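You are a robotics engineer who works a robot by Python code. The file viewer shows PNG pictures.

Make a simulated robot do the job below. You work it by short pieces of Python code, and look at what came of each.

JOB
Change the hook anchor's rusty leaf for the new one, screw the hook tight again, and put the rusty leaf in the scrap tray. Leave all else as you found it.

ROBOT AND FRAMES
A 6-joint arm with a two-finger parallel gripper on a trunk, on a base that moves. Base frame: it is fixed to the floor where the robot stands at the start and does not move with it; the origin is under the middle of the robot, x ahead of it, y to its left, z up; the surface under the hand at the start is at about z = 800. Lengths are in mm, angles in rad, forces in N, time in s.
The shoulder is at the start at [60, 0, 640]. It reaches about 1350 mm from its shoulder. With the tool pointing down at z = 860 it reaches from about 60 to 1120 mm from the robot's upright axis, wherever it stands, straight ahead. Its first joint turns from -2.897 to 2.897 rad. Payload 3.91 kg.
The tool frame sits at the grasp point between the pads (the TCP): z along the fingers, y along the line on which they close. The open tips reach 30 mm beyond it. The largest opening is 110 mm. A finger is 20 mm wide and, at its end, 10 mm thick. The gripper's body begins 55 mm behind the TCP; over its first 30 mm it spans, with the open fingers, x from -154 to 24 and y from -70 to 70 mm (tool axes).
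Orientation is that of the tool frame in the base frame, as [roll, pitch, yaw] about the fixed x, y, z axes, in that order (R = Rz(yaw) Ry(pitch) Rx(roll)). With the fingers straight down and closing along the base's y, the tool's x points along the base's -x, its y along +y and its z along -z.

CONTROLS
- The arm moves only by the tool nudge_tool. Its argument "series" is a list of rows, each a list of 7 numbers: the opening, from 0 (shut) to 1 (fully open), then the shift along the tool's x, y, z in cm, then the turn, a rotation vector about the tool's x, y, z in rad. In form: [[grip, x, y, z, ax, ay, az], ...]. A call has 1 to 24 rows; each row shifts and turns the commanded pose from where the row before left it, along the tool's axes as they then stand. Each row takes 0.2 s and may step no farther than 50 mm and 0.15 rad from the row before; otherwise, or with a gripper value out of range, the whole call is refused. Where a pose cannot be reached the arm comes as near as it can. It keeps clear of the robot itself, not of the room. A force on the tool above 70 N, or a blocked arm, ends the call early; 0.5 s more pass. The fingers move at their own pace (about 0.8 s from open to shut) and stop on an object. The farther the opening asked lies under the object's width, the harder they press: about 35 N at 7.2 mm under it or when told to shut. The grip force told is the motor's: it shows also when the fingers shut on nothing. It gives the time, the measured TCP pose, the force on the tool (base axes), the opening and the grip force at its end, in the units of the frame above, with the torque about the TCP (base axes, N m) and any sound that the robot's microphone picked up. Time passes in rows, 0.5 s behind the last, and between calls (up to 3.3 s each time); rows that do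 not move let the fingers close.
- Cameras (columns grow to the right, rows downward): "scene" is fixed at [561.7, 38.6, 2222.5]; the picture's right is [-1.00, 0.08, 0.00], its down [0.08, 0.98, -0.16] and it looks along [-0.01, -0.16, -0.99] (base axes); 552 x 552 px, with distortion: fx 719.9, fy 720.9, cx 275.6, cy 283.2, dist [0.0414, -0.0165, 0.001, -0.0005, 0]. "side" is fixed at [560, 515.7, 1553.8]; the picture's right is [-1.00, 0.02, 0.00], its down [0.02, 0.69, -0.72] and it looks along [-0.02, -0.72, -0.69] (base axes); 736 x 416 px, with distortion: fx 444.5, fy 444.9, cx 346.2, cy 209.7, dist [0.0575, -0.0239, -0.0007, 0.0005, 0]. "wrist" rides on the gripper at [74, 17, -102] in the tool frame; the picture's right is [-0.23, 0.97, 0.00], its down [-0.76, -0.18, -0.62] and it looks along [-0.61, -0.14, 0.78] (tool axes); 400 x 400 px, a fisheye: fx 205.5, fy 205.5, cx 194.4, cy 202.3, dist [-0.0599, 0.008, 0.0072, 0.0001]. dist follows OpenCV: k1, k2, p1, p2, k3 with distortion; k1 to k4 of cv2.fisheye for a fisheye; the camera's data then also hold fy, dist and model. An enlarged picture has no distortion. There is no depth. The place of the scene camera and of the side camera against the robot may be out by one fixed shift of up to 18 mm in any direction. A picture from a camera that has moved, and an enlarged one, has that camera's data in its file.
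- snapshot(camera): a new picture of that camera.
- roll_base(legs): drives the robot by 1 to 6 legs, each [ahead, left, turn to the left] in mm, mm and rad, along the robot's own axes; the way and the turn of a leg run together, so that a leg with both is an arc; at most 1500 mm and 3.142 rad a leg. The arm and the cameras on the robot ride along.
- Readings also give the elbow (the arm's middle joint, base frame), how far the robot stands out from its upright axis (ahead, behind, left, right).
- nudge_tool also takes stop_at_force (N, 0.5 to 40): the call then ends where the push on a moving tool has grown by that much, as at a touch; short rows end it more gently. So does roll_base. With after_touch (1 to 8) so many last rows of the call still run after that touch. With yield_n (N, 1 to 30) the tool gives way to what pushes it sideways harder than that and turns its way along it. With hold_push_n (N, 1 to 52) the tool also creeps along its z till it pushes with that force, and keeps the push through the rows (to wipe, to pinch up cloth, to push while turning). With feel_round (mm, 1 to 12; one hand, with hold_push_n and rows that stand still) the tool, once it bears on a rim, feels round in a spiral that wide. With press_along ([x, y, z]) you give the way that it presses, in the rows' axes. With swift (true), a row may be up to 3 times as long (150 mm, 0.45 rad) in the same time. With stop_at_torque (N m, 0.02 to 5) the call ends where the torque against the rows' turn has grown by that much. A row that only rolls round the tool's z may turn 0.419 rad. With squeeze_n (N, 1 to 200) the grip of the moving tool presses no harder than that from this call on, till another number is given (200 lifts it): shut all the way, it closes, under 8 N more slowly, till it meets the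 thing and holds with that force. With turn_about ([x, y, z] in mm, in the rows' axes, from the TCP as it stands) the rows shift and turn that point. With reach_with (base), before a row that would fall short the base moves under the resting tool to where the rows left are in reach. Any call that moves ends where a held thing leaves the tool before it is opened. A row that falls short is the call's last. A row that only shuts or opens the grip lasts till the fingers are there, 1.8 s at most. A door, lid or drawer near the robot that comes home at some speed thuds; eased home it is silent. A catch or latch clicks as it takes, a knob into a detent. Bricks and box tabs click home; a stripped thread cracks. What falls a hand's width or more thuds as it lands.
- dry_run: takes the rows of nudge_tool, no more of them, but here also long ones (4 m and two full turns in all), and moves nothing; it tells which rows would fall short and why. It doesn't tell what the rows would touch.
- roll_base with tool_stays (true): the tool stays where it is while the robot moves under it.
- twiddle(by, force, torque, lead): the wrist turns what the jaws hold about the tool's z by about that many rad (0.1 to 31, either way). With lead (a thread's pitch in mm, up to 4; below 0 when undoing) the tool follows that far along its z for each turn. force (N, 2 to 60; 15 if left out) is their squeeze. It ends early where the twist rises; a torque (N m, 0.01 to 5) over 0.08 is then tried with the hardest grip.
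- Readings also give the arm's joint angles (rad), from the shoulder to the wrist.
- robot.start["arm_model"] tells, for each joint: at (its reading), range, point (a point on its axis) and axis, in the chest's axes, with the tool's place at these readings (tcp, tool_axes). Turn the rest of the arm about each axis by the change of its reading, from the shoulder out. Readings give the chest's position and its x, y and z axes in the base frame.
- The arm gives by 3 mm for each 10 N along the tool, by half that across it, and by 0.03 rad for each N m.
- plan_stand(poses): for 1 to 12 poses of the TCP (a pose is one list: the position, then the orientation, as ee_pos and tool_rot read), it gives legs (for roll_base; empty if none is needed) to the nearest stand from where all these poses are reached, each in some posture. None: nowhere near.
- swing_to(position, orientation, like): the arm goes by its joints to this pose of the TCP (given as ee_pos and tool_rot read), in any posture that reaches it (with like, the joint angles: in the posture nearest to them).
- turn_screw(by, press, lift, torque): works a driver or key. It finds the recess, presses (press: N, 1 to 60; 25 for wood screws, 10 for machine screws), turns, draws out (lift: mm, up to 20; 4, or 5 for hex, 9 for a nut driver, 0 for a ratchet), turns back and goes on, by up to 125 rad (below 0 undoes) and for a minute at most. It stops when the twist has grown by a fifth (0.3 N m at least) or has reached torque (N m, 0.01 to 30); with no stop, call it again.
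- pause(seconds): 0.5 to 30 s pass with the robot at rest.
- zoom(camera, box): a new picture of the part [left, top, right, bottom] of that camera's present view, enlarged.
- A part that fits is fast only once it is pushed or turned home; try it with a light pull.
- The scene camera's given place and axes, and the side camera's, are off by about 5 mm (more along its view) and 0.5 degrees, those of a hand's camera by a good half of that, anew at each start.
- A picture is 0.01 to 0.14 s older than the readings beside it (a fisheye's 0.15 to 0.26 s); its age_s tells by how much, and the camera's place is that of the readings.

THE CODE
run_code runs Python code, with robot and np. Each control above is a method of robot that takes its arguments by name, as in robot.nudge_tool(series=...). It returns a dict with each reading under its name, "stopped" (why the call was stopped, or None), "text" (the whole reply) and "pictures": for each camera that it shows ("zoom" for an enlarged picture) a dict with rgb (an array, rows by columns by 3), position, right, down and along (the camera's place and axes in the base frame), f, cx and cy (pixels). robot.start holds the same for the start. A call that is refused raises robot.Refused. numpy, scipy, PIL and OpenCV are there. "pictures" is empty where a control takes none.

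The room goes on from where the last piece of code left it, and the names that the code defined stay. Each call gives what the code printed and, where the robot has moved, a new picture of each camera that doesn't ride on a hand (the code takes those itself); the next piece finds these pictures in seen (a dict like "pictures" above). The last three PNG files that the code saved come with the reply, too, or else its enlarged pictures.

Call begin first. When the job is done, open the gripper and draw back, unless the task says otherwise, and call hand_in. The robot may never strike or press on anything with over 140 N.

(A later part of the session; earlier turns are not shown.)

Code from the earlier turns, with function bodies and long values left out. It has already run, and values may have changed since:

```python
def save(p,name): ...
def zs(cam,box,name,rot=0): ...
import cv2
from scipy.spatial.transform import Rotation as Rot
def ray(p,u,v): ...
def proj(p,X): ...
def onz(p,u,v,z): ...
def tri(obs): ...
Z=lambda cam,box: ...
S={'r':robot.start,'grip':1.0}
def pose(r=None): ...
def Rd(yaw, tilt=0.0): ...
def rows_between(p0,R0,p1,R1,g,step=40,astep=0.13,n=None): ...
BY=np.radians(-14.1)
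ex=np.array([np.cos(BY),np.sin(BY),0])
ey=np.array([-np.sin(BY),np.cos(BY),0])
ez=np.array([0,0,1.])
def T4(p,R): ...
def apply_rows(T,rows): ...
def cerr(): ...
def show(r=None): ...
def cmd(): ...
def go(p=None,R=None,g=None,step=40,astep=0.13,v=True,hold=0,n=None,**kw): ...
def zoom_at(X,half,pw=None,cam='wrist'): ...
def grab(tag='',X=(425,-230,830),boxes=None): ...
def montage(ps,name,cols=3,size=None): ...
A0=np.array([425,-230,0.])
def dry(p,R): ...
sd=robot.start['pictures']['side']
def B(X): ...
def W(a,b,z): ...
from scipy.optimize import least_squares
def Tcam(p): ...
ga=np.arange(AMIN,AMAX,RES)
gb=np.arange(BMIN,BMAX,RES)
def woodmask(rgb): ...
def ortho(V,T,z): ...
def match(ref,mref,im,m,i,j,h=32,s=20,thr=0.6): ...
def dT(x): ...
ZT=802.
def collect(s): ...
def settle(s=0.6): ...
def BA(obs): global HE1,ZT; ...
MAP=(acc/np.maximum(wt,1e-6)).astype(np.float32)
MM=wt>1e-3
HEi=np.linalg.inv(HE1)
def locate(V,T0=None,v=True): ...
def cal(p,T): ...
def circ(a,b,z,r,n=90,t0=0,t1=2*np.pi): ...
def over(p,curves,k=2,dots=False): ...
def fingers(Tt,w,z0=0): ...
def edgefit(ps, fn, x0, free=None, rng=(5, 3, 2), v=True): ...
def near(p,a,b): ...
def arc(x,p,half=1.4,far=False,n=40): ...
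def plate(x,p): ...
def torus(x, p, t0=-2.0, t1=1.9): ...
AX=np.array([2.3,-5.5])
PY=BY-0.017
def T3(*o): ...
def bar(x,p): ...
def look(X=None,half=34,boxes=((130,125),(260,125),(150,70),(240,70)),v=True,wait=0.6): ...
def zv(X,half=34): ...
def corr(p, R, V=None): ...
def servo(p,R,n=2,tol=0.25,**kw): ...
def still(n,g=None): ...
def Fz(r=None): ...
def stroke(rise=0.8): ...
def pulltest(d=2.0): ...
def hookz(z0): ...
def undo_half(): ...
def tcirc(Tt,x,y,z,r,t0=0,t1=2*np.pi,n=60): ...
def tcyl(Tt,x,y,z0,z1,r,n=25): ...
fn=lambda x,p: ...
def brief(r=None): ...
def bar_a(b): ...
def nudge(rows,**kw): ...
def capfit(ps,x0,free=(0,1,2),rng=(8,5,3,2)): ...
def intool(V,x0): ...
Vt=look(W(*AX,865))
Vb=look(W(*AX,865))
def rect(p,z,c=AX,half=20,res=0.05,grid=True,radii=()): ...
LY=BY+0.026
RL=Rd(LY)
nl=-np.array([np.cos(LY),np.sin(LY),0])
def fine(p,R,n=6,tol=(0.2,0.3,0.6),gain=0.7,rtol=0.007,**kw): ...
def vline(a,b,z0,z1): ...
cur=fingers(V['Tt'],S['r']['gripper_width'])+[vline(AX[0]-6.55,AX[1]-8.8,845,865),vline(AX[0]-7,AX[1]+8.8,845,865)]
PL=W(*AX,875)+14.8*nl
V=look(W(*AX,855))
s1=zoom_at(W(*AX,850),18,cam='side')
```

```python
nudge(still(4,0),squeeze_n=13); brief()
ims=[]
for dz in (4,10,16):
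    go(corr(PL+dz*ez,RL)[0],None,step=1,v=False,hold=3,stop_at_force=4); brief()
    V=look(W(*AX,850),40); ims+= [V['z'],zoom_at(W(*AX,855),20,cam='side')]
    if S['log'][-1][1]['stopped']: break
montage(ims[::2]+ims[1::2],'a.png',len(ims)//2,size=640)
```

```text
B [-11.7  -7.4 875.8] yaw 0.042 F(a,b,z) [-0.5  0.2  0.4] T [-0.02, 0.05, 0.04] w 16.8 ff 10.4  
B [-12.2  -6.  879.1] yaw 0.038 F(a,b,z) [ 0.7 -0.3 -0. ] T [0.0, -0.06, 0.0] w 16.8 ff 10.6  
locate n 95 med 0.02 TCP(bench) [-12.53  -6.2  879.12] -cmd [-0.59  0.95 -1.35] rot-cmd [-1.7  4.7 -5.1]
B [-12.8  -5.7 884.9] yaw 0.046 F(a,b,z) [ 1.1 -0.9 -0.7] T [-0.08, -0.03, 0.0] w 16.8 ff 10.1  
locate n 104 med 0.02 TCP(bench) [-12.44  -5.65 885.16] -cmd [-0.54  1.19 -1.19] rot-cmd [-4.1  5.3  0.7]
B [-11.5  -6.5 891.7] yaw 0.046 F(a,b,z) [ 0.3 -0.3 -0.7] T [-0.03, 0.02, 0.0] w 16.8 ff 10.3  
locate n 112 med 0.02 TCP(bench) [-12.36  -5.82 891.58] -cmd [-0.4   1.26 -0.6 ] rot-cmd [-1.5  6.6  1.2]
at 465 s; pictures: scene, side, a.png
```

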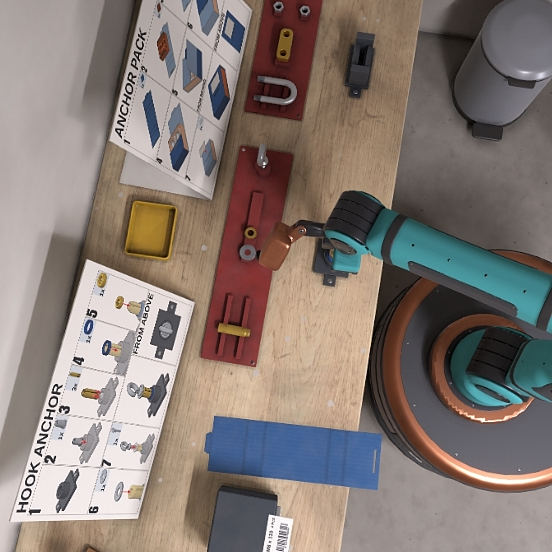

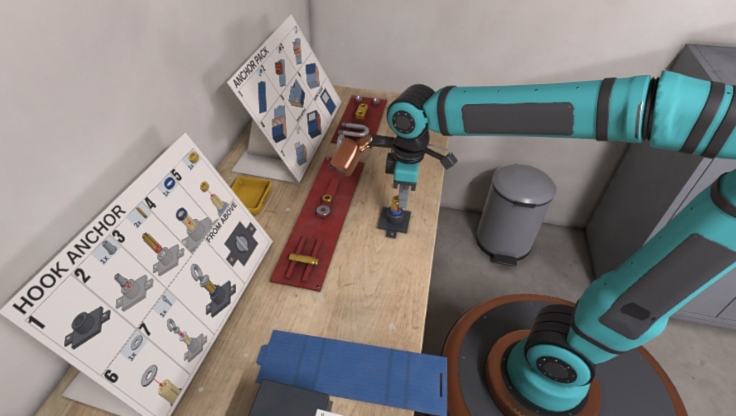

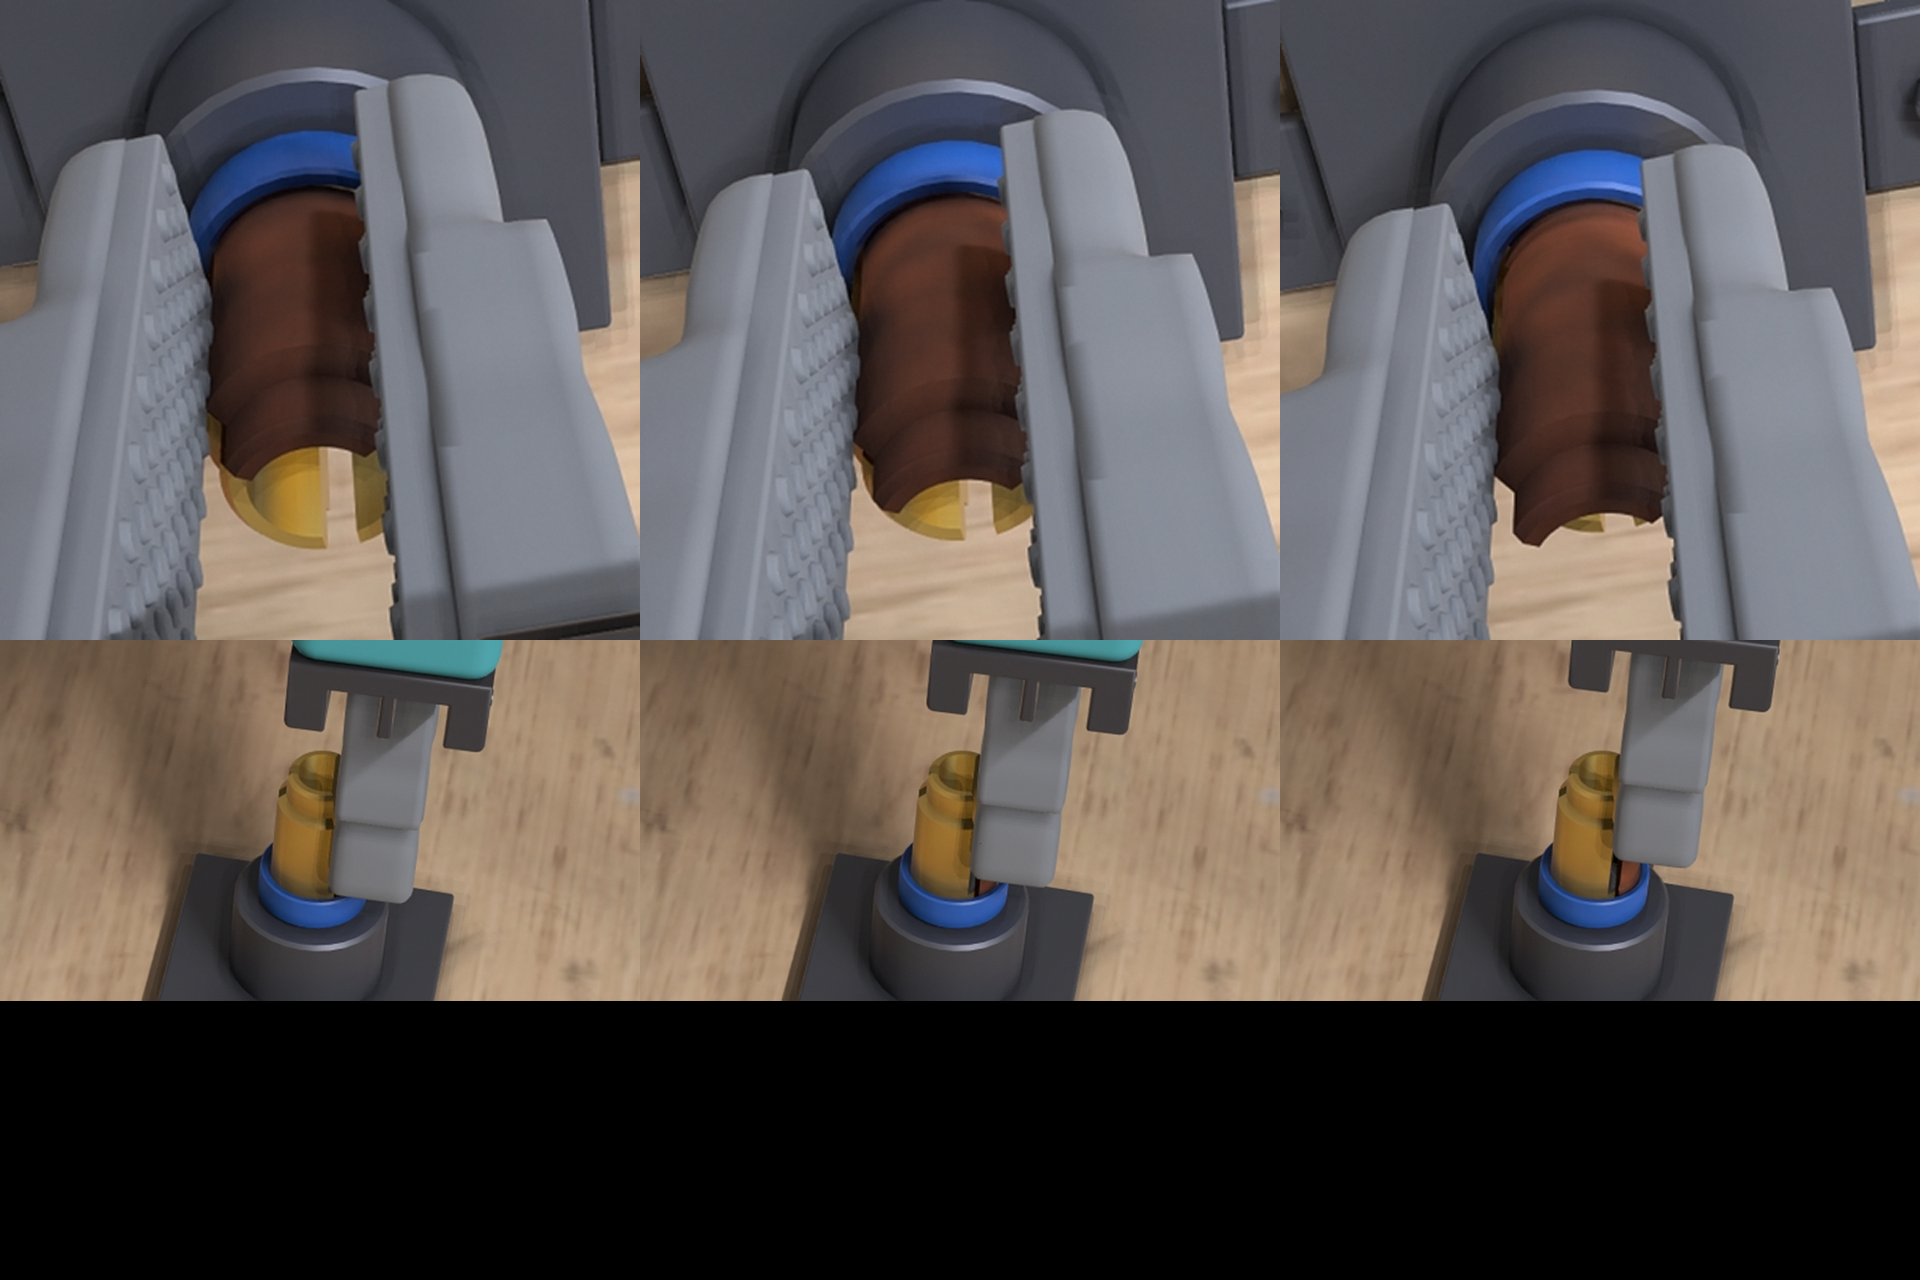

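```python
ims=[]
for dz in (23,30,38):
    go(corr(PL+dz*ez,RL)[0],None,step=1,v=False,hold=3,stop_at_force=4); brief()
    V=look(W(*AX,850+dz/3),40); ims+= [V['z'],zoom_at(W(*AX,855),20,cam='side')]
    if S['log'][-1][1]['stopped']: break
montage(ims[::2]+ims[1::2],'a.png',len(ims)//2,size=640)
```

```text
B [-11.5  -5.8 898.1] yaw 0.046 F(a,b,z) [ 0.4 -0.  -0.1] T [-0.03, 0.0, 0.02] w 16.8 ff 10.5  
locate n 117 med 0.02 TCP(bench) [-11.89  -5.55 897.56] -cmd [ 0.21  1.59 -1.05] rot-cmd [-1.7  6.5  1.2]
B [-12.8  -6.3 905.7] yaw 0.046 F(a,b,z) [ 0.3 -0.1 -0.3] T [0.01, 0.01, -0.02] w 16.8 ff 10.5  
locate n 127 med 0.02 TCP(bench) [-13.26  -5.58 904.82] -cmd [-0.55  1.89 -1.23] rot-cmd [-1.6  6.7  1.2]
B [-10.5  -6.2 912.2] yaw 0.046 F(a,b,z) [ 0.2 -0.1  0.3] T [0.0, 0.03, 0.02] w 16.8 ff 10.5  
locate n 139 med 0.02 TCP(bench) [-11.94  -5.41 912.48] -cmd [ 0.    2.36 -1.74] rot-cmd [-1.6  6.6  1.2]
at 474 s; pictures: scene, side, a.png
```

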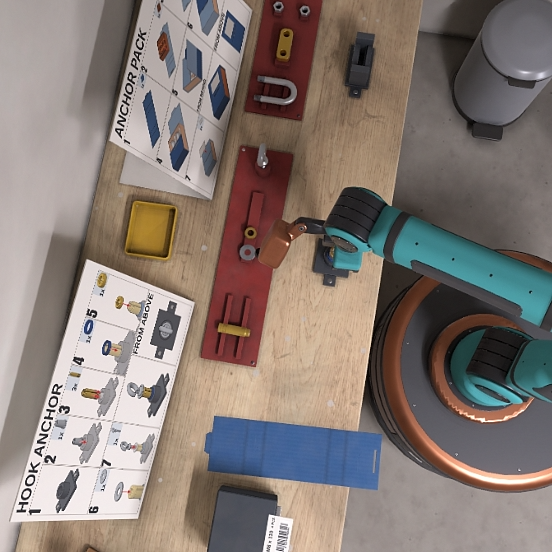

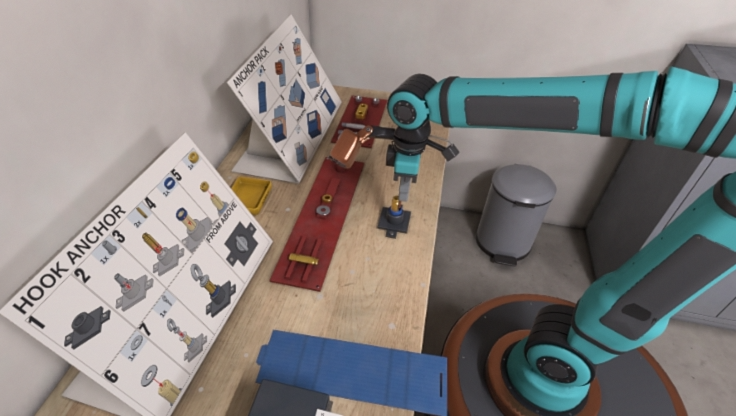

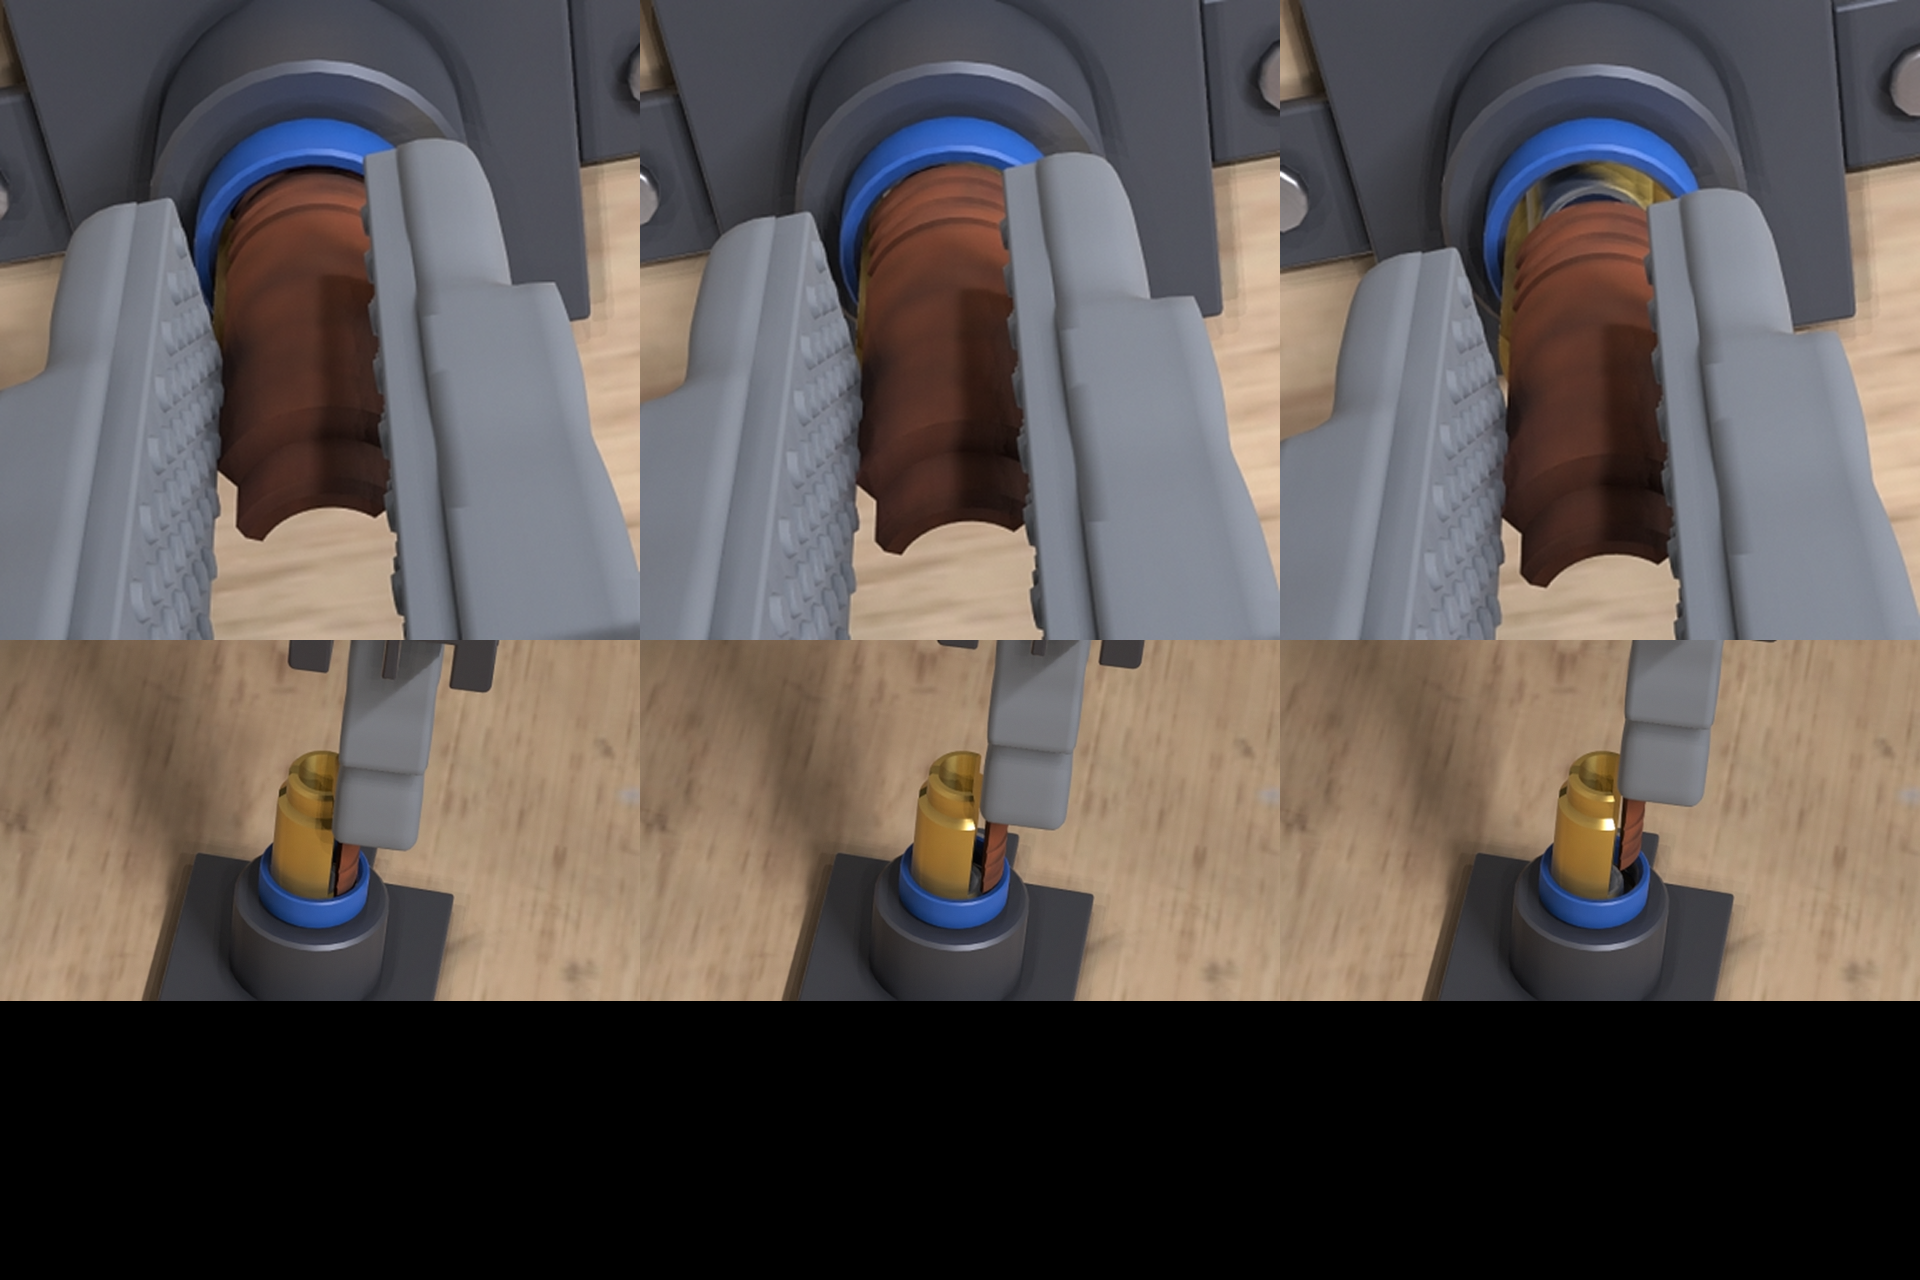

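```python
go(corr(PL+48*ez+3*nl,RL)[0],None,step=2,v=False); brief()
go(corr(PL+80*ez+4*nl,RL)[0],None,step=4,v=False); brief()
go(W(60,0,965),Rd(PY,0.1),step=8,astep=0.04,v=False); brief()
RT=Rd(PY,0.785)
go(W(200,5,930),RT,step=8,astep=0.04,v=False); brief()
go(W(290,5,910),RT,step=8,v=False); brief()
settle(); pw=robot.snapshot(camera='wrist')['pictures']['wrist']; Vx=dict(T=T4(*pose())@HE1)
cw=cal(pw,Vx['T']); q=cal(zoom_at(W(365,0,815),70,cw),Vx['T'])
def rectc(a0,a1,b0,b1,z): return np.array([W(a0,b0,z),W(a1,b0,z),W(a1,b1,z),W(a0,b1,z),W(a0,b0,z)])
sT_=Z('scene',[110,185,195,270]); dT_=Z('side',[222,165,285,220])
montage([over(q,[rectc(320,414,-56,56,822)]),sT_,dT_],'a.png',3,size=660)
```

```text
B [-15.6  -5.6 924.2] yaw 0.046 F(a,b,z) [-0.1 -0.   0. ] T [-0.03, 0.0, 0.03] w 16.8 ff 10.6  
B [-16.4  -6.4 957.2] yaw 0.046 F(a,b,z) [ 0.   0.  -0.4] T [-0.01, 0.0, 0.03] w 16.8 ff 10.7  
B [ 60.4   0.3 964.7] yaw 0.000 F(a,b,z) [ 0.  -0.2  0.6] T [-0.02, 0.02, -0.02] w 16.8 ff 10.6  
B [200.2   5.6 929.3] yaw 0.001 F(a,b,z) [-0.1 -0.1  0.1] T [0.02, 0.01, -0.03] w 16.8 ff 10.1  
B [290.8   6.8 910.2] yaw 0.001 F(a,b,z) [ 0.4  0.5 -0.9] T [0.02, -0.01, -0.02] w 16.8 ff 10.3
at 488 s; pictures: scene, side, a.png
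```

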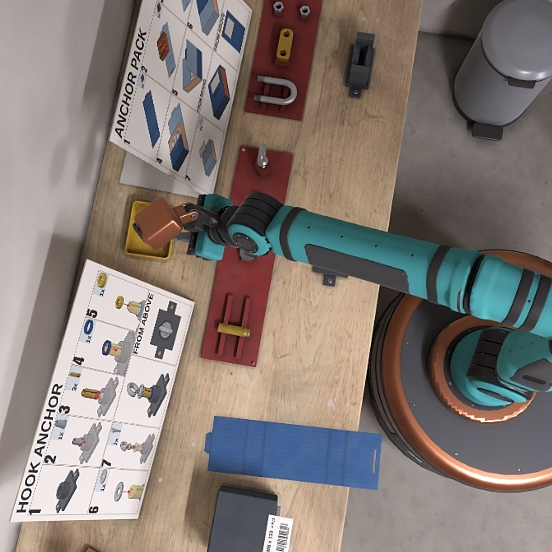

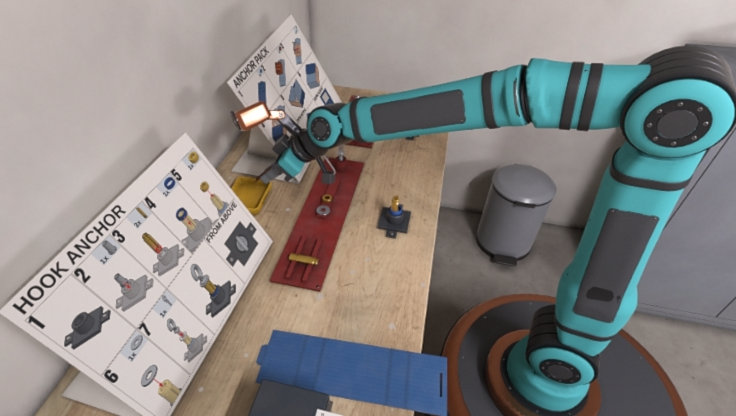

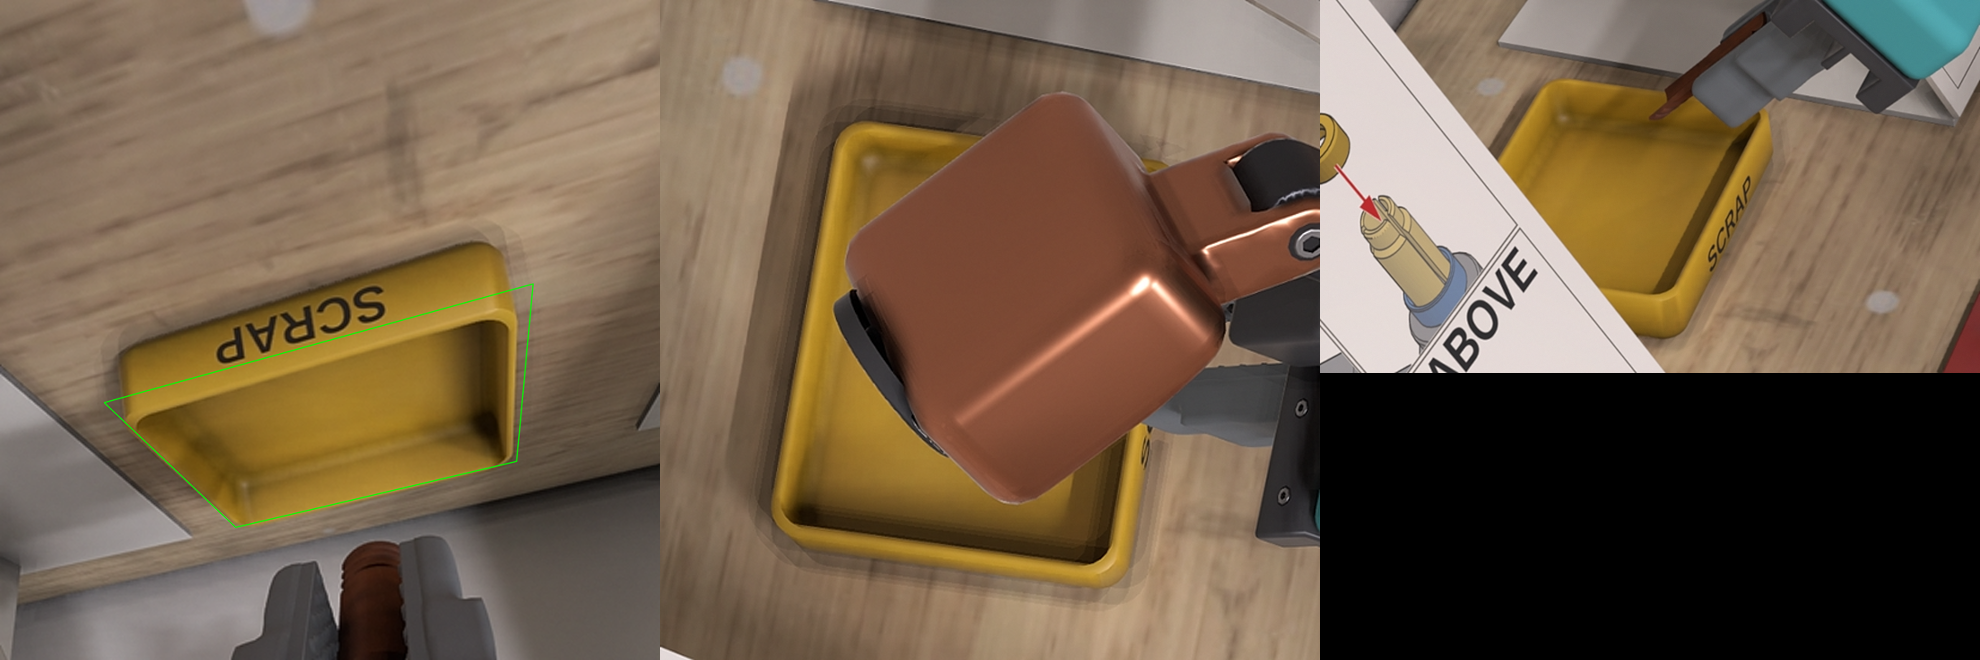

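```python
go(W(344,0,885),RT,step=6,v=False); brief()
go(W(344,0,845),RT,step=2.5,v=False,stop_at_force=3); brief()
d1=Z('side',[222,165,305,225])
nudge(still(2,21/110)); nudge(still(3,32/110)); brief()
go(W(320,0,900),RT,step=8,v=False); brief()
go(W(200,0,950),RT,step=25,v=False)
montage([d1,Z('side',[222,165,305,225]),Z('scene',[110,185,195,270])],'a.png',3,size=660)
```

```text
B [344.4   0.6 884. ] yaw 0.001 F(a,b,z) [0.8 0.3 0.1] T [-0.01, 0.01, -0.02] w 16.8 ff 10.7  
B [343.7   1.  844.8] yaw -0.003 F(a,b,z) [-0.4  0.1  0.4] T [0.01, 0.02, -0.02] w 16.8 ff 10.7 stopped in row 17: the force on the tool changed by as much  
B [343.6   0.9 845.3] yaw -0.005 F(a,b,z) [-0.   0.  -0.1] T [0.02, -0.01, 0.0] w 31.8 ff 0.2  
B [321.7  -0.7 901.8] yaw 0.000 F(a,b,z) [ 0.   0.3 -0.2] T [-0.04, 0.0, -0.04] w 31.8 ff 0.0
at 501 s; pictures: scene, side, a.png
```

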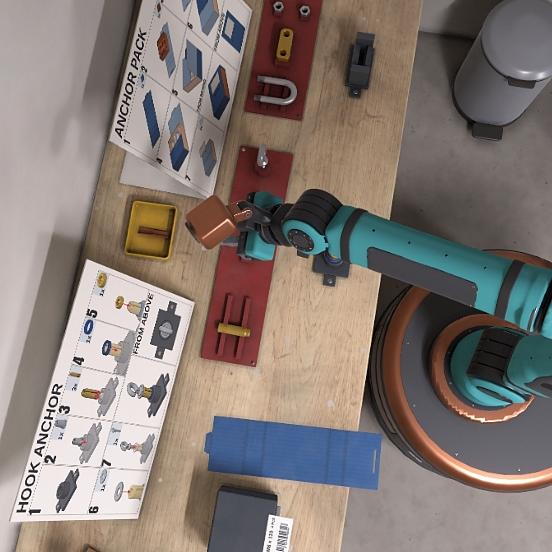

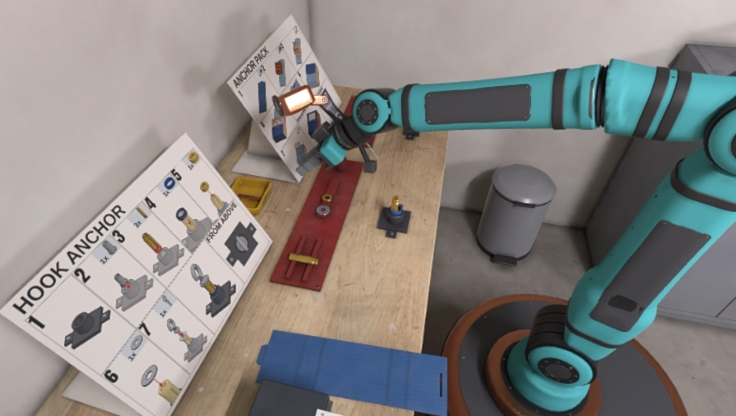

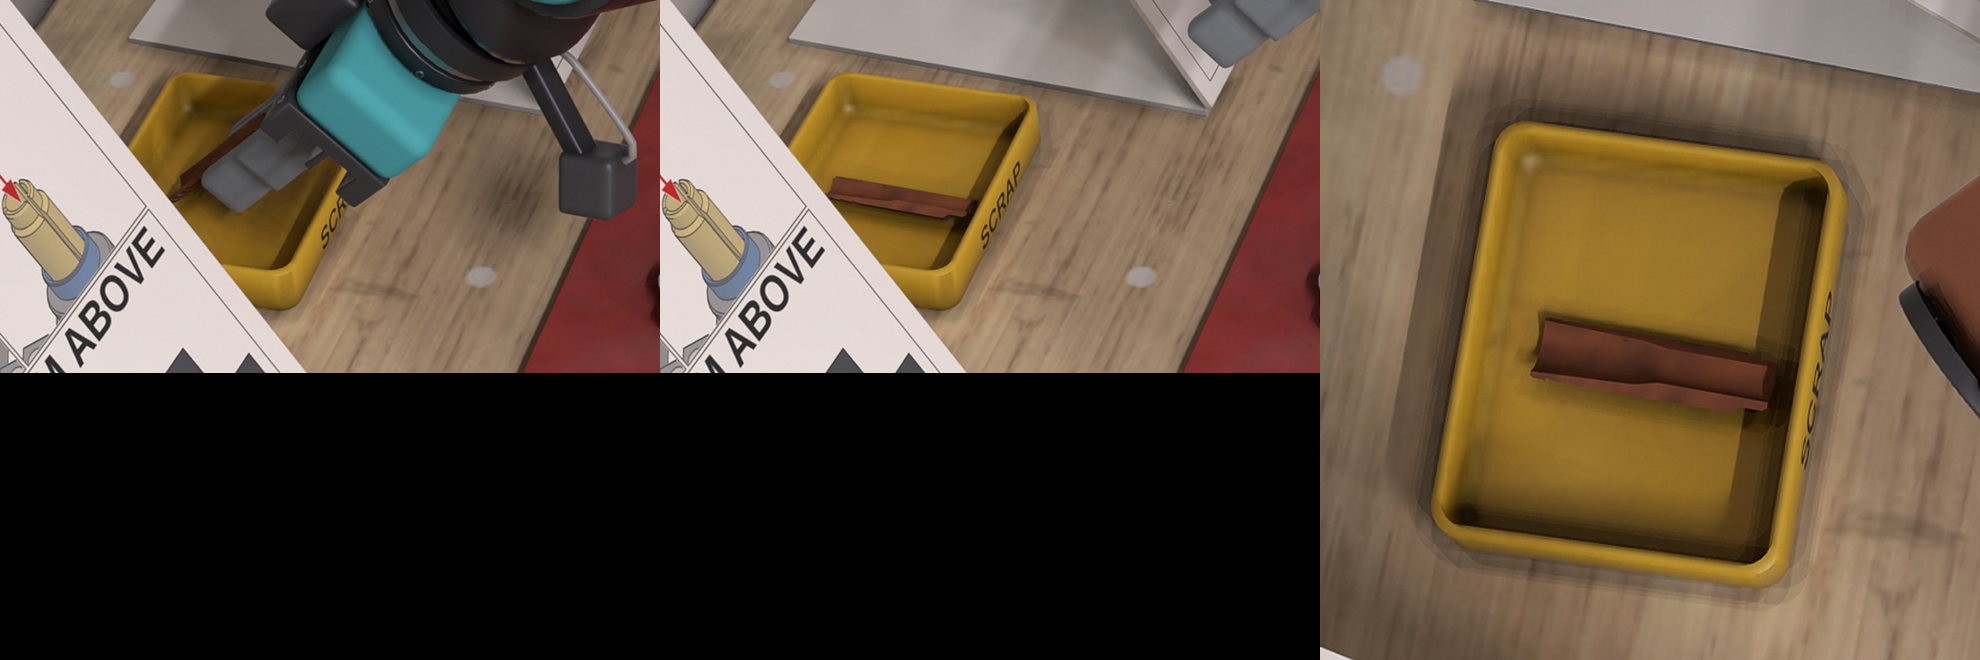

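```python
go(W(120,-10,960),Rd(PY),g=60/110,step=25,v=False)
go(W(AX[0]+70,AX[1]-17,915),Rd(PY),step=20,v=False)
Vt2=look(W(*AX,850))
go(W(AX[0]+20,AX[1]-10,915),Rd(PY),step=20,v=False)
Vb2=look(W(*AX,845))
montage([rect(Vt2['z'],865),rect(Vt2['z'],836,radii=(11,14)),over(Vb2['z'],[]),rect(Vt2['z'],812,radii=(11,))],'a.png',2)
TH=np.radians(10)
RP=Rd(LY,np.pi/2-TH)@Rot.from_euler('z',np.pi).as_matrix()
print(RP)
def P6(p,R): return [float(x) for x in list(p)+list(Rot.from_matrix(R).as_euler('xyz'))]
print(robot.plan_stand(poses=[P6(W(-32,-6,864),RP),P6(W(-45,-6,930),RP),P6(W(158,169,846),Rd(BY-0.038,0.12))])['text'])
print('cabinet foot',B(onz(sd,604,303,0)),B(onz(sd,735,345,0)),'bin',B(onz(sd,510,255,0)))
```

```text
locate n 145 med 0.03 TCP(bench) [ 72.91 -21.43 915.48] -cmd [0.61 1.07 0.48] rot-cmd [-5.5  2.7  1.9]
locate n 167 med 0.02 TCP(bench) [ 22.96 -14.85 915.39] -cmd [0.66 0.65 0.39] rot-cmd [-5.4  2.6  1.7]
[[ 0.17 -0.22  0.96]
 [-0.04 -0.98 -0.22]
 [ 0.98  0.   -0.17]]
legs: [[-75.0, 75.0, 0.0]]
cabinet foot [-842.3  -525.03    0.  ] [-1275.72  -435.52     0.  ] bin [-483.76 -705.39   -0.  ]
at 507 s; pictures: scene, side, a.png
```

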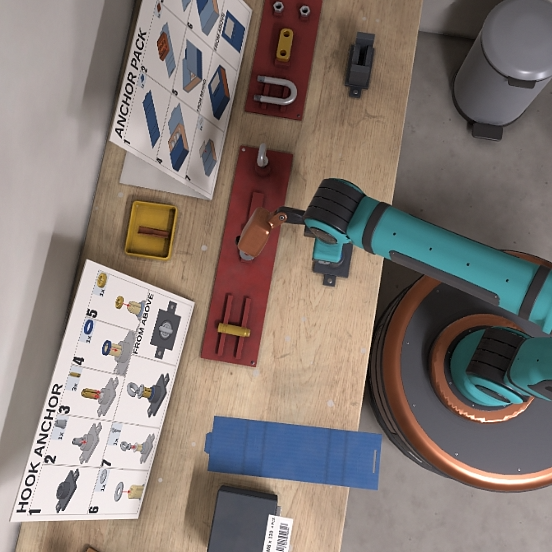

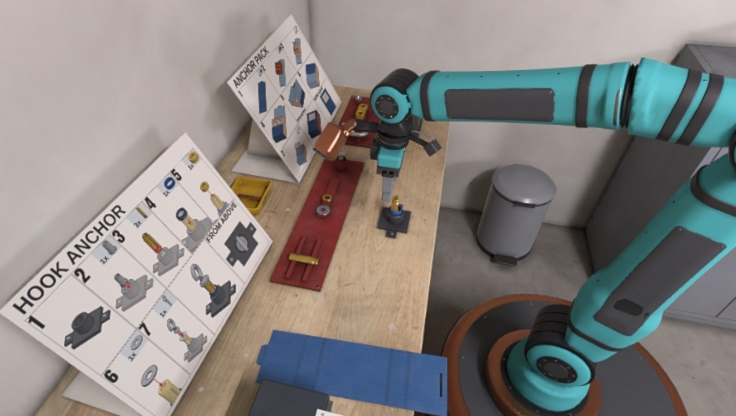

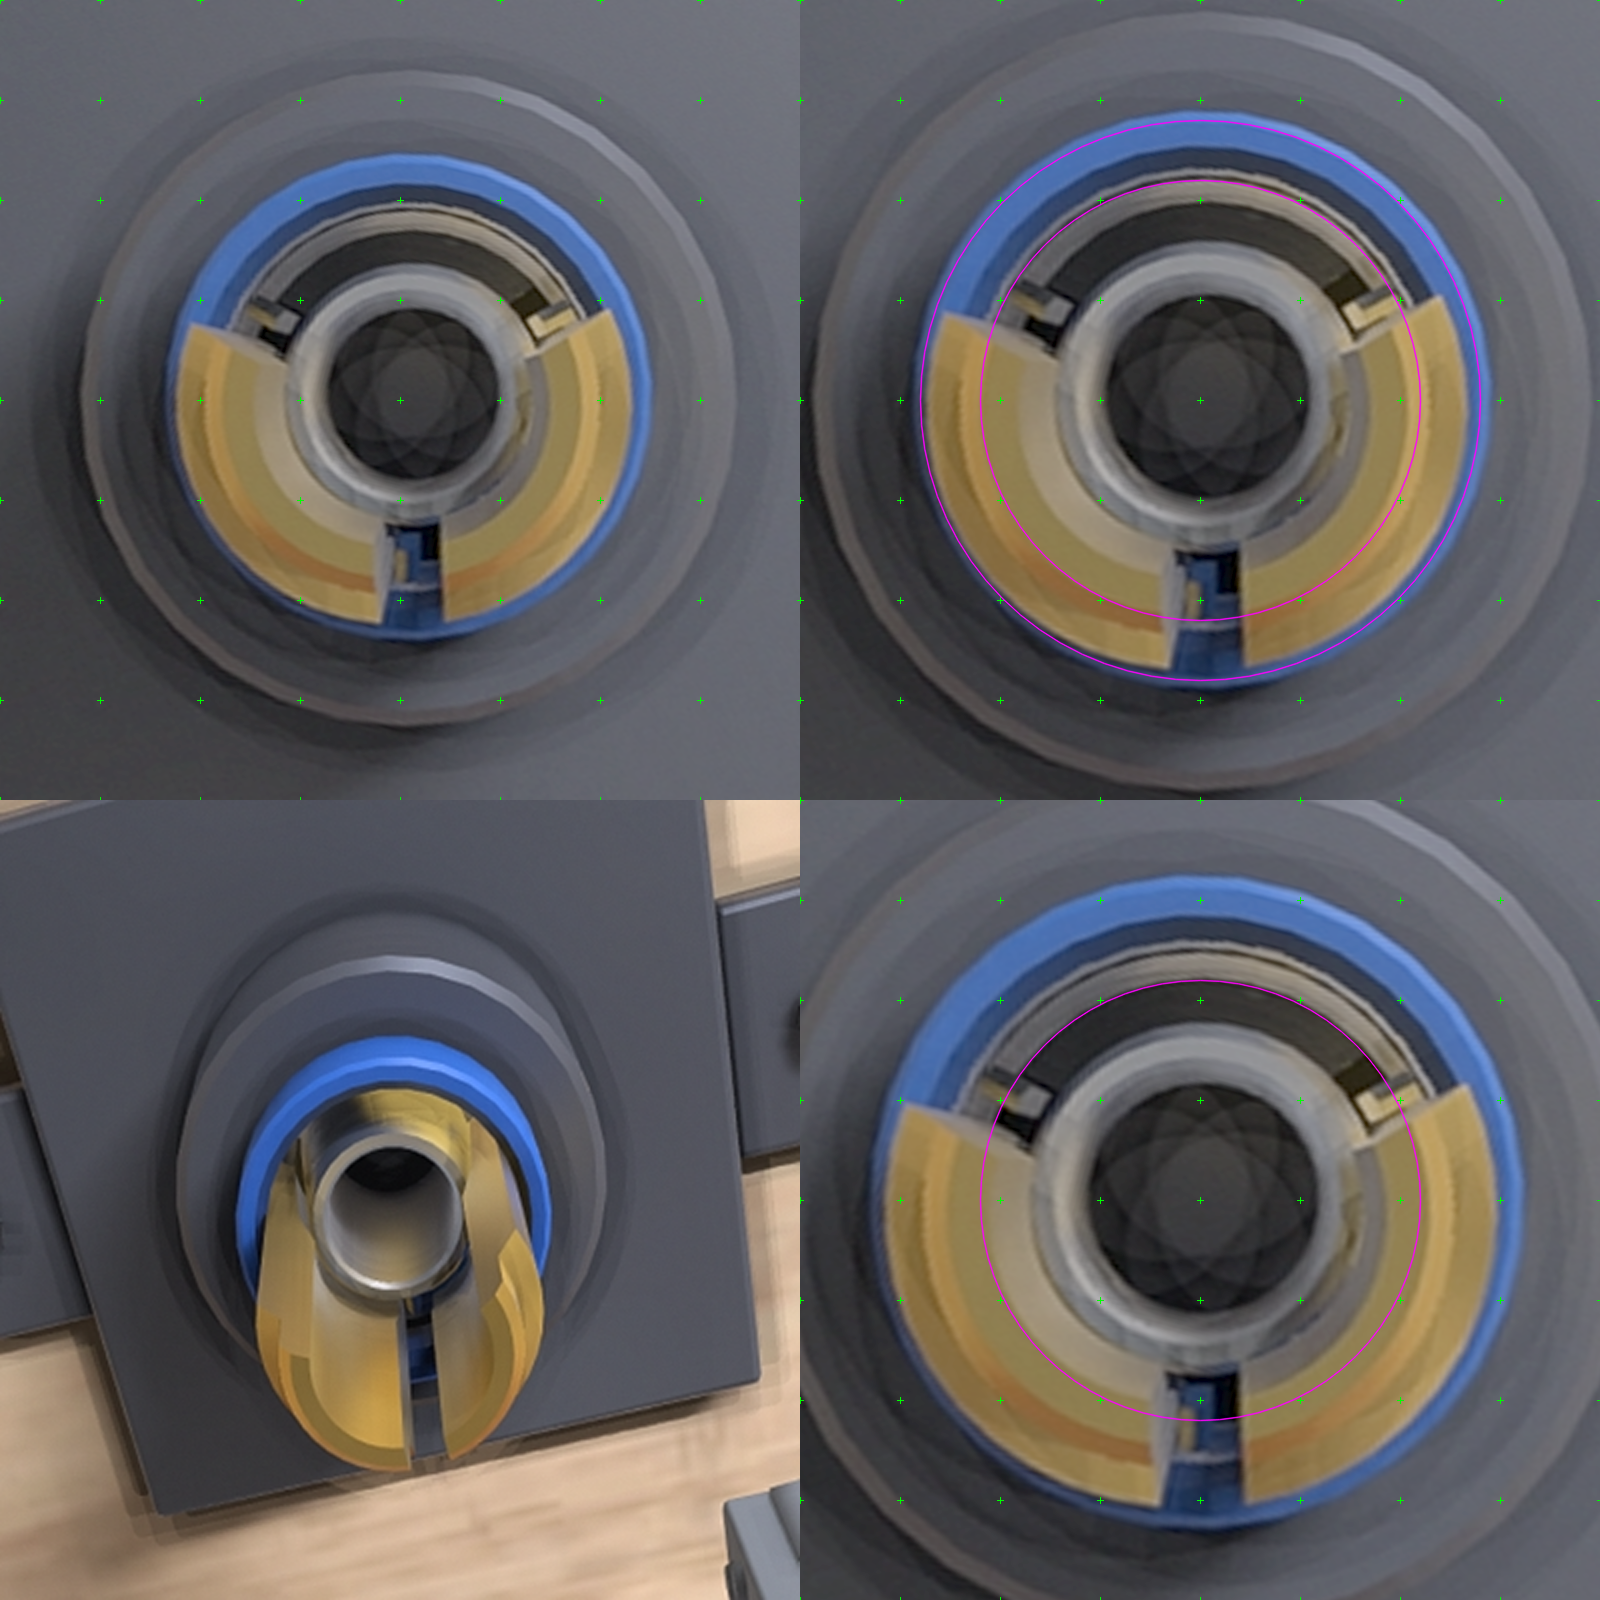

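```python
AM=robot.start['arm_model']; J=[0,1,3,4,5,6]
at=np.array(AM['at']); rg=np.array(AM['range'])
def fk(q,chest):
    T=np.eye(4); pts=[]
    for i in range(7):
        pts.append((T@np.r_[AM['point'][i],1])[:3]+chest)
        if i==2: continue
        ax=np.array(AM['axis'][i]); ax=ax/np.linalg.norm(ax); p=np.array(AM['point'][i]); R=Rot.from_rotvec(ax*(q[i]-at[i])).as_matrix()
        T=T@T4(p-R@p,R)
    T=T@T4(AM['tcp'],Rot.from_matrix(np.array(AM['tool_axes']).T).as_matrix()); T[:3,3]+=chest
    return T,pts
def ik(p,R,q0,chest):
    def f(y):
        q=q0.copy(); q[J]=y; T,_=fk(q,chest); return np.r_[T[:3,3]-p,300*Rot.from_matrix(T[:3,:3]@R.T).as_rotvec()]
    r=least_squares(f,q0[J]); q=q0.copy(); q[J]=r.x; return q,np.abs(r.fun).max()
def Rpath(tilt,roll,yaw=None): return Rd(LY if yaw is None else yaw,tilt)@Rot.from_euler('z',roll).as_matrix()
q0=np.array(S['r']['joint angles']); ch0=np.array(S['r']['chest position'])
print(fk(q0,ch0)[0][:3,3],pose()[0])
for off in ((-150,100),(-200,60),(-200,140),(-260,100)):
    ch=ch0+[off[0],off[1],0]; print('off',off)
    q=q0.copy()
    for n,(p,t,r) in enumerate(((W(158,169,846),0.12,0),(W(100,120,1030),0.12,0),(W(30,60,1030),0.12,1.57),(W(-40,0,1030),0.12,3.14),(W(-60,0,1030),0.7,3.14),(W(-60,0,1030),1.4,3.14),(W(-45,-6,930),1.4,3.14),(W(-32,-6,860),1.4,3.14))):
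        q,e=ik(p,Rpath(t,r),q,ch); print('  ',n,q[J].round(2),'e %.2f'%e,'margin %.2f'%np.minimum(q-rg[:,0],rg[:,1]-q)[J].min(),'elbow',fk(q,ch)[1][3].round(0))
```

```text
[ 442.17 -248.32  918.3 ] [ 445.2 -249.2  915.3]
off (-150, 100)
   0 [ 0.28  0.24  1.7   0.01  1.08 -0.07] e 0.00 margin 0.87 elbow [  90.   49. 1205.]
   1 [ 0.36  0.11  1.53  0.02  1.38 -0.14] e 0.00 margin 0.62 elbow [  14.   62. 1225.]
   2 [0.48 0.01 1.64 0.03 1.37 1.31] e 0.00 margin 0.64 elbow [ -43.   78. 1233.]
   3 [ 0.61 -0.07  1.73  0.05  1.37  2.74] e 0.00 margin 0.26 elbow [ -88.  100. 1235.]
   4 [ 0.72 -0.26  1.99  0.43  0.83  2.44] e 0.00 margin 0.56 elbow [-174.  175. 1225.]
   5 [ 0.81 -0.33  2.27  1.81  0.6   1.17] e 0.00 margin 0.30 elbow [-195.  211. 1215.]
   6 [ 0.8  -0.23  2.38  2.09  0.68  0.82] e 0.00 margin 0.18 elbow [-152.  165. 1228.]
   7 [ 0.78 -0.12  2.45  2.27  0.76  0.6 ] e 0.00 margin 0.12 elbow [-110.  121. 1235.]
off (-200, 60)
   0 [0.22 0.31 1.61 0.   1.1  0.  ] e 0.00 margin 0.90 elbow [  77.   14. 1192.]
   1 [ 0.28  0.17  1.46  0.01  1.4  -0.06] e 0.00 margin 0.61 elbow [   0.   21. 1217.]
   2 [0.38 0.06 1.59 0.02 1.38 1.4 ] e 0.00 margin 0.63 elbow [ -65.   31. 1230.]
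   3 [ 0.5  -0.04  1.69  0.04  1.37  2.85] e 0.00 margin 0.15 elbow [-119.   50. 1235.]
   4 [ 0.58 -0.24  1.97  0.33  0.77  2.62] e 0.00 margin 0.38 elbow [-220.  114. 1227.]
   5 [ 0.64 -0.31  2.25  1.96  0.45  1.07] e 0.00 margin 0.31 elbow [-252.  145. 1218.]
   6 [ 0.64 -0.21  2.37  2.29  0.57  0.68] e 0.00 margin 0.20 elbow [-202.  108. 1230.]
   7 [ 0.63 -0.1   2.43  2.47  0.68  0.48] e 0.00 margin 0.14 elbow [-153.   71. 1235.]
off (-200, 140)
   0 [ 0.32  0.34  1.56  0.01  1.12 -0.1 ] e 0.00 margin 0.89 elbow [  90.   67. 1184.]
   1 [ 0.39  0.22  1.4   0.02  1.41 -0.17] e 0.00 margin 0.60 elbow [  20.   76. 1210.]
   2 [0.49 0.12 1.52 0.03 1.39 1.29] e 0.00 margin 0.62 elbow [ -38.   87. 1224.]
   3 [0.62 0.04 1.62 0.05 1.38 2.74] e 0.00 margin 0.27 elbow [ -86.  103. 1231.]
   4 [ 0.71 -0.15  1.9   0.44  0.81  2.44] e 0.00 margin 0.56 elbow [-175.  172. 1233.]
   5 [ 0.79 -0.22  2.18  1.86  0.59  1.12] e 0.00 margin 0.39 elbow [-199.  201. 1229.]
   6 [ 0.78 -0.11  2.28  2.13  0.67  0.79] e 0.00 margin 0.28 elbow [-156.  157. 1235.]
   7 [ 0.77 -0.02  2.34  2.29  0.75  0.59] e 0.00 margin 0.23 elbow [-115.  117. 1234.]
off (-260, 100)
   0 [ 0.25  0.42  1.45  0.01  1.16 -0.03] e 0.00 margin 0.85 elbow [  75.   33. 1163.]
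   1 [ 0.31  0.3   1.29  0.01  1.44 -0.09] e 0.00 margin 0.57 elbow [   6.   35. 1195.]
   2 [0.4  0.18 1.44 0.02 1.4  1.38] e 0.00 margin 0.61 elbow [ -60.   42. 1215.]
   3 [0.51 0.09 1.56 0.04 1.38 2.84] e 0.00 margin 0.16 elbow [-116.   54. 1227.]
   4 [ 0.58 -0.11  1.86  0.34  0.76  2.61] e 0.00 margin 0.39 elbow [-219.  114. 1235.]
   5 [ 0.64 -0.18  2.15  2.01  0.46  1.01] e 0.00 margin 0.42 elbow [-251.  139. 1232.]
   6 [ 0.64 -0.08  2.25  2.32  0.57  0.66] e 0.00 margin 0.31 elbow [-202.  103. 1235.]
   7 [0.62 0.02 2.3  2.47 0.68 0.48] e 0.00 margin 0.26 elbow [-156.   69. 1233.]
at 507 s; pictures: none, as the robot has not moved
```

```python
go(W(120,-20,1020),Rd(PY),step=25,v=False)
r=robot.roll_base(legs=[[-220,140,0]]); S['r']=r; print(r['text'])
S['C']=np.eye(4)
def pose(r=None):
    r=r or S['r']; T=S['C']@T4(np.array(r['ee_pos'],float),Rot.from_euler('xyz',r['tool_rot']).as_matrix()); return T[:3,3],T[:3,:3]
settle(); S['Tc']=T4(*pose())
go(W(0,0,1000),Rd(PY),step=25,v=False)
def locate(V,T0=None,v=True,wide=False):
    T=T4(*pose())@HE1 if T0 is None else T0; Tp=T.copy()
    sp,sr=(15,20) if wide else (1.5,3)
    for s in ((45,14,5) if wide else (14,5)):
        im,m=ortho(V,T,ZT); P=[];C=[]
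        for i in range(50,len(ga)-50,30):
            for j in range(50,len(gb)-50,30):
                if not m[i,j]: continue
                q=match(MAP,MM,im,m,i,j,h=28,s=s,thr=0.65)
                if q: P.append(W(ga[i],gb[j],ZT)); C.append((W(ga[i]+q[0],gb[j]+q[1],ZT)-T[:3,3])@T[:3,:3])
        if len(P)<6: print('locate: too few',len(P)); V['T']=T; V['Tt']=T@HEi; return V['Tt']
        P=np.array(P);C=np.array(C)
        def e_(x):
            TT=Tp@HEi@dT(x)@HE1; d=C@TT[:3,:3].T; return (TT[:3,3]+d*((ZT-TT[2,3])/d[:,2])[:,None]-P)[:,:2]
        def f(x):
            e=e_(x)/0.1; e=e/np.sqrt(np.sqrt(1+(e**2).sum(1)/4))[:,None]**1.7
            return np.r_[e.ravel(),x[:3]/sp,x[3:]/sr]
        res=least_squares(f,np.zeros(6)); T=Tp@HEi@dT(res.x)@HE1
    V['T']=T; Tt=V['Tt']=T@HEi; V['n']=len(P)
    if v: print('locate n',len(P),'med %.2f'%np.median(np.linalg.norm(e_(res.x),axis=1)),'TCP(bench)',B(Tt[:3,3]),'-cmd',B(Tt[:3,3])-B(V['Tc'][:3,3]),'rot-cmd',(Rot.from_matrix(Tt[:3,:3]@V['Tc'][:3,:3].T).as_rotvec()*1000).round(1))
    return Tt
V=look(W(*AX,840)); locate(V,wide=True)
print('true-reading',B(V['Tt'][:3,3])-B(V['Tm'][:3,3]),Rot.from_matrix(V['Tt'][:3,:3]@V['Tm'][:3,:3].T).as_rotvec()*1000)
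```

```text
time: 510.7
ee_pos: [314.5, -139.5, 1019.6]
tool_rot: [-3.136, -0.001, 2.877]
force: [-0.2, 0.1, -0.3]
ft_torque: [0.01, -0.03, 0.01]
gripper_width: 59.7
finger_force: 0.1
joint angles: [0.527, -0.079, 0.0, 1.747, -0.005, 1.47, -0.265]
elbow: [-161.5, 142.0, 1233.8]
robot x, y, heading: [-220.7, 137.7, 0.001]
stands out: [706.0, 305.0, 305.0, 338.0]
chest position: [-158.7, 138.8, 638.9]
chest axes: [[1.0, -0.0014, -0.0023], [0.0014, 1.0, 0.0008], [0.0023, -0.0008, 1.0]]
locate n 302 med 0.03 TCP(bench) [   1.24    0.68 1000.21] -cmd [1.24 0.68 0.21] rot-cmd [-5.1  2.6  0.3]
locate n 302 med 0.03 TCP(bench) [   1.24    0.68 1000.21] -cmd [1.24 0.68 0.21] rot-cmd [-5.1  2.6  0.3]
true-reading [-1.19  0.49 -2.39] [0.06 0.18 1.76]
at 514 s; pictures: scene, side, 1284_zoom.png, 1285_zoom.png, 1286_zoom.png
```

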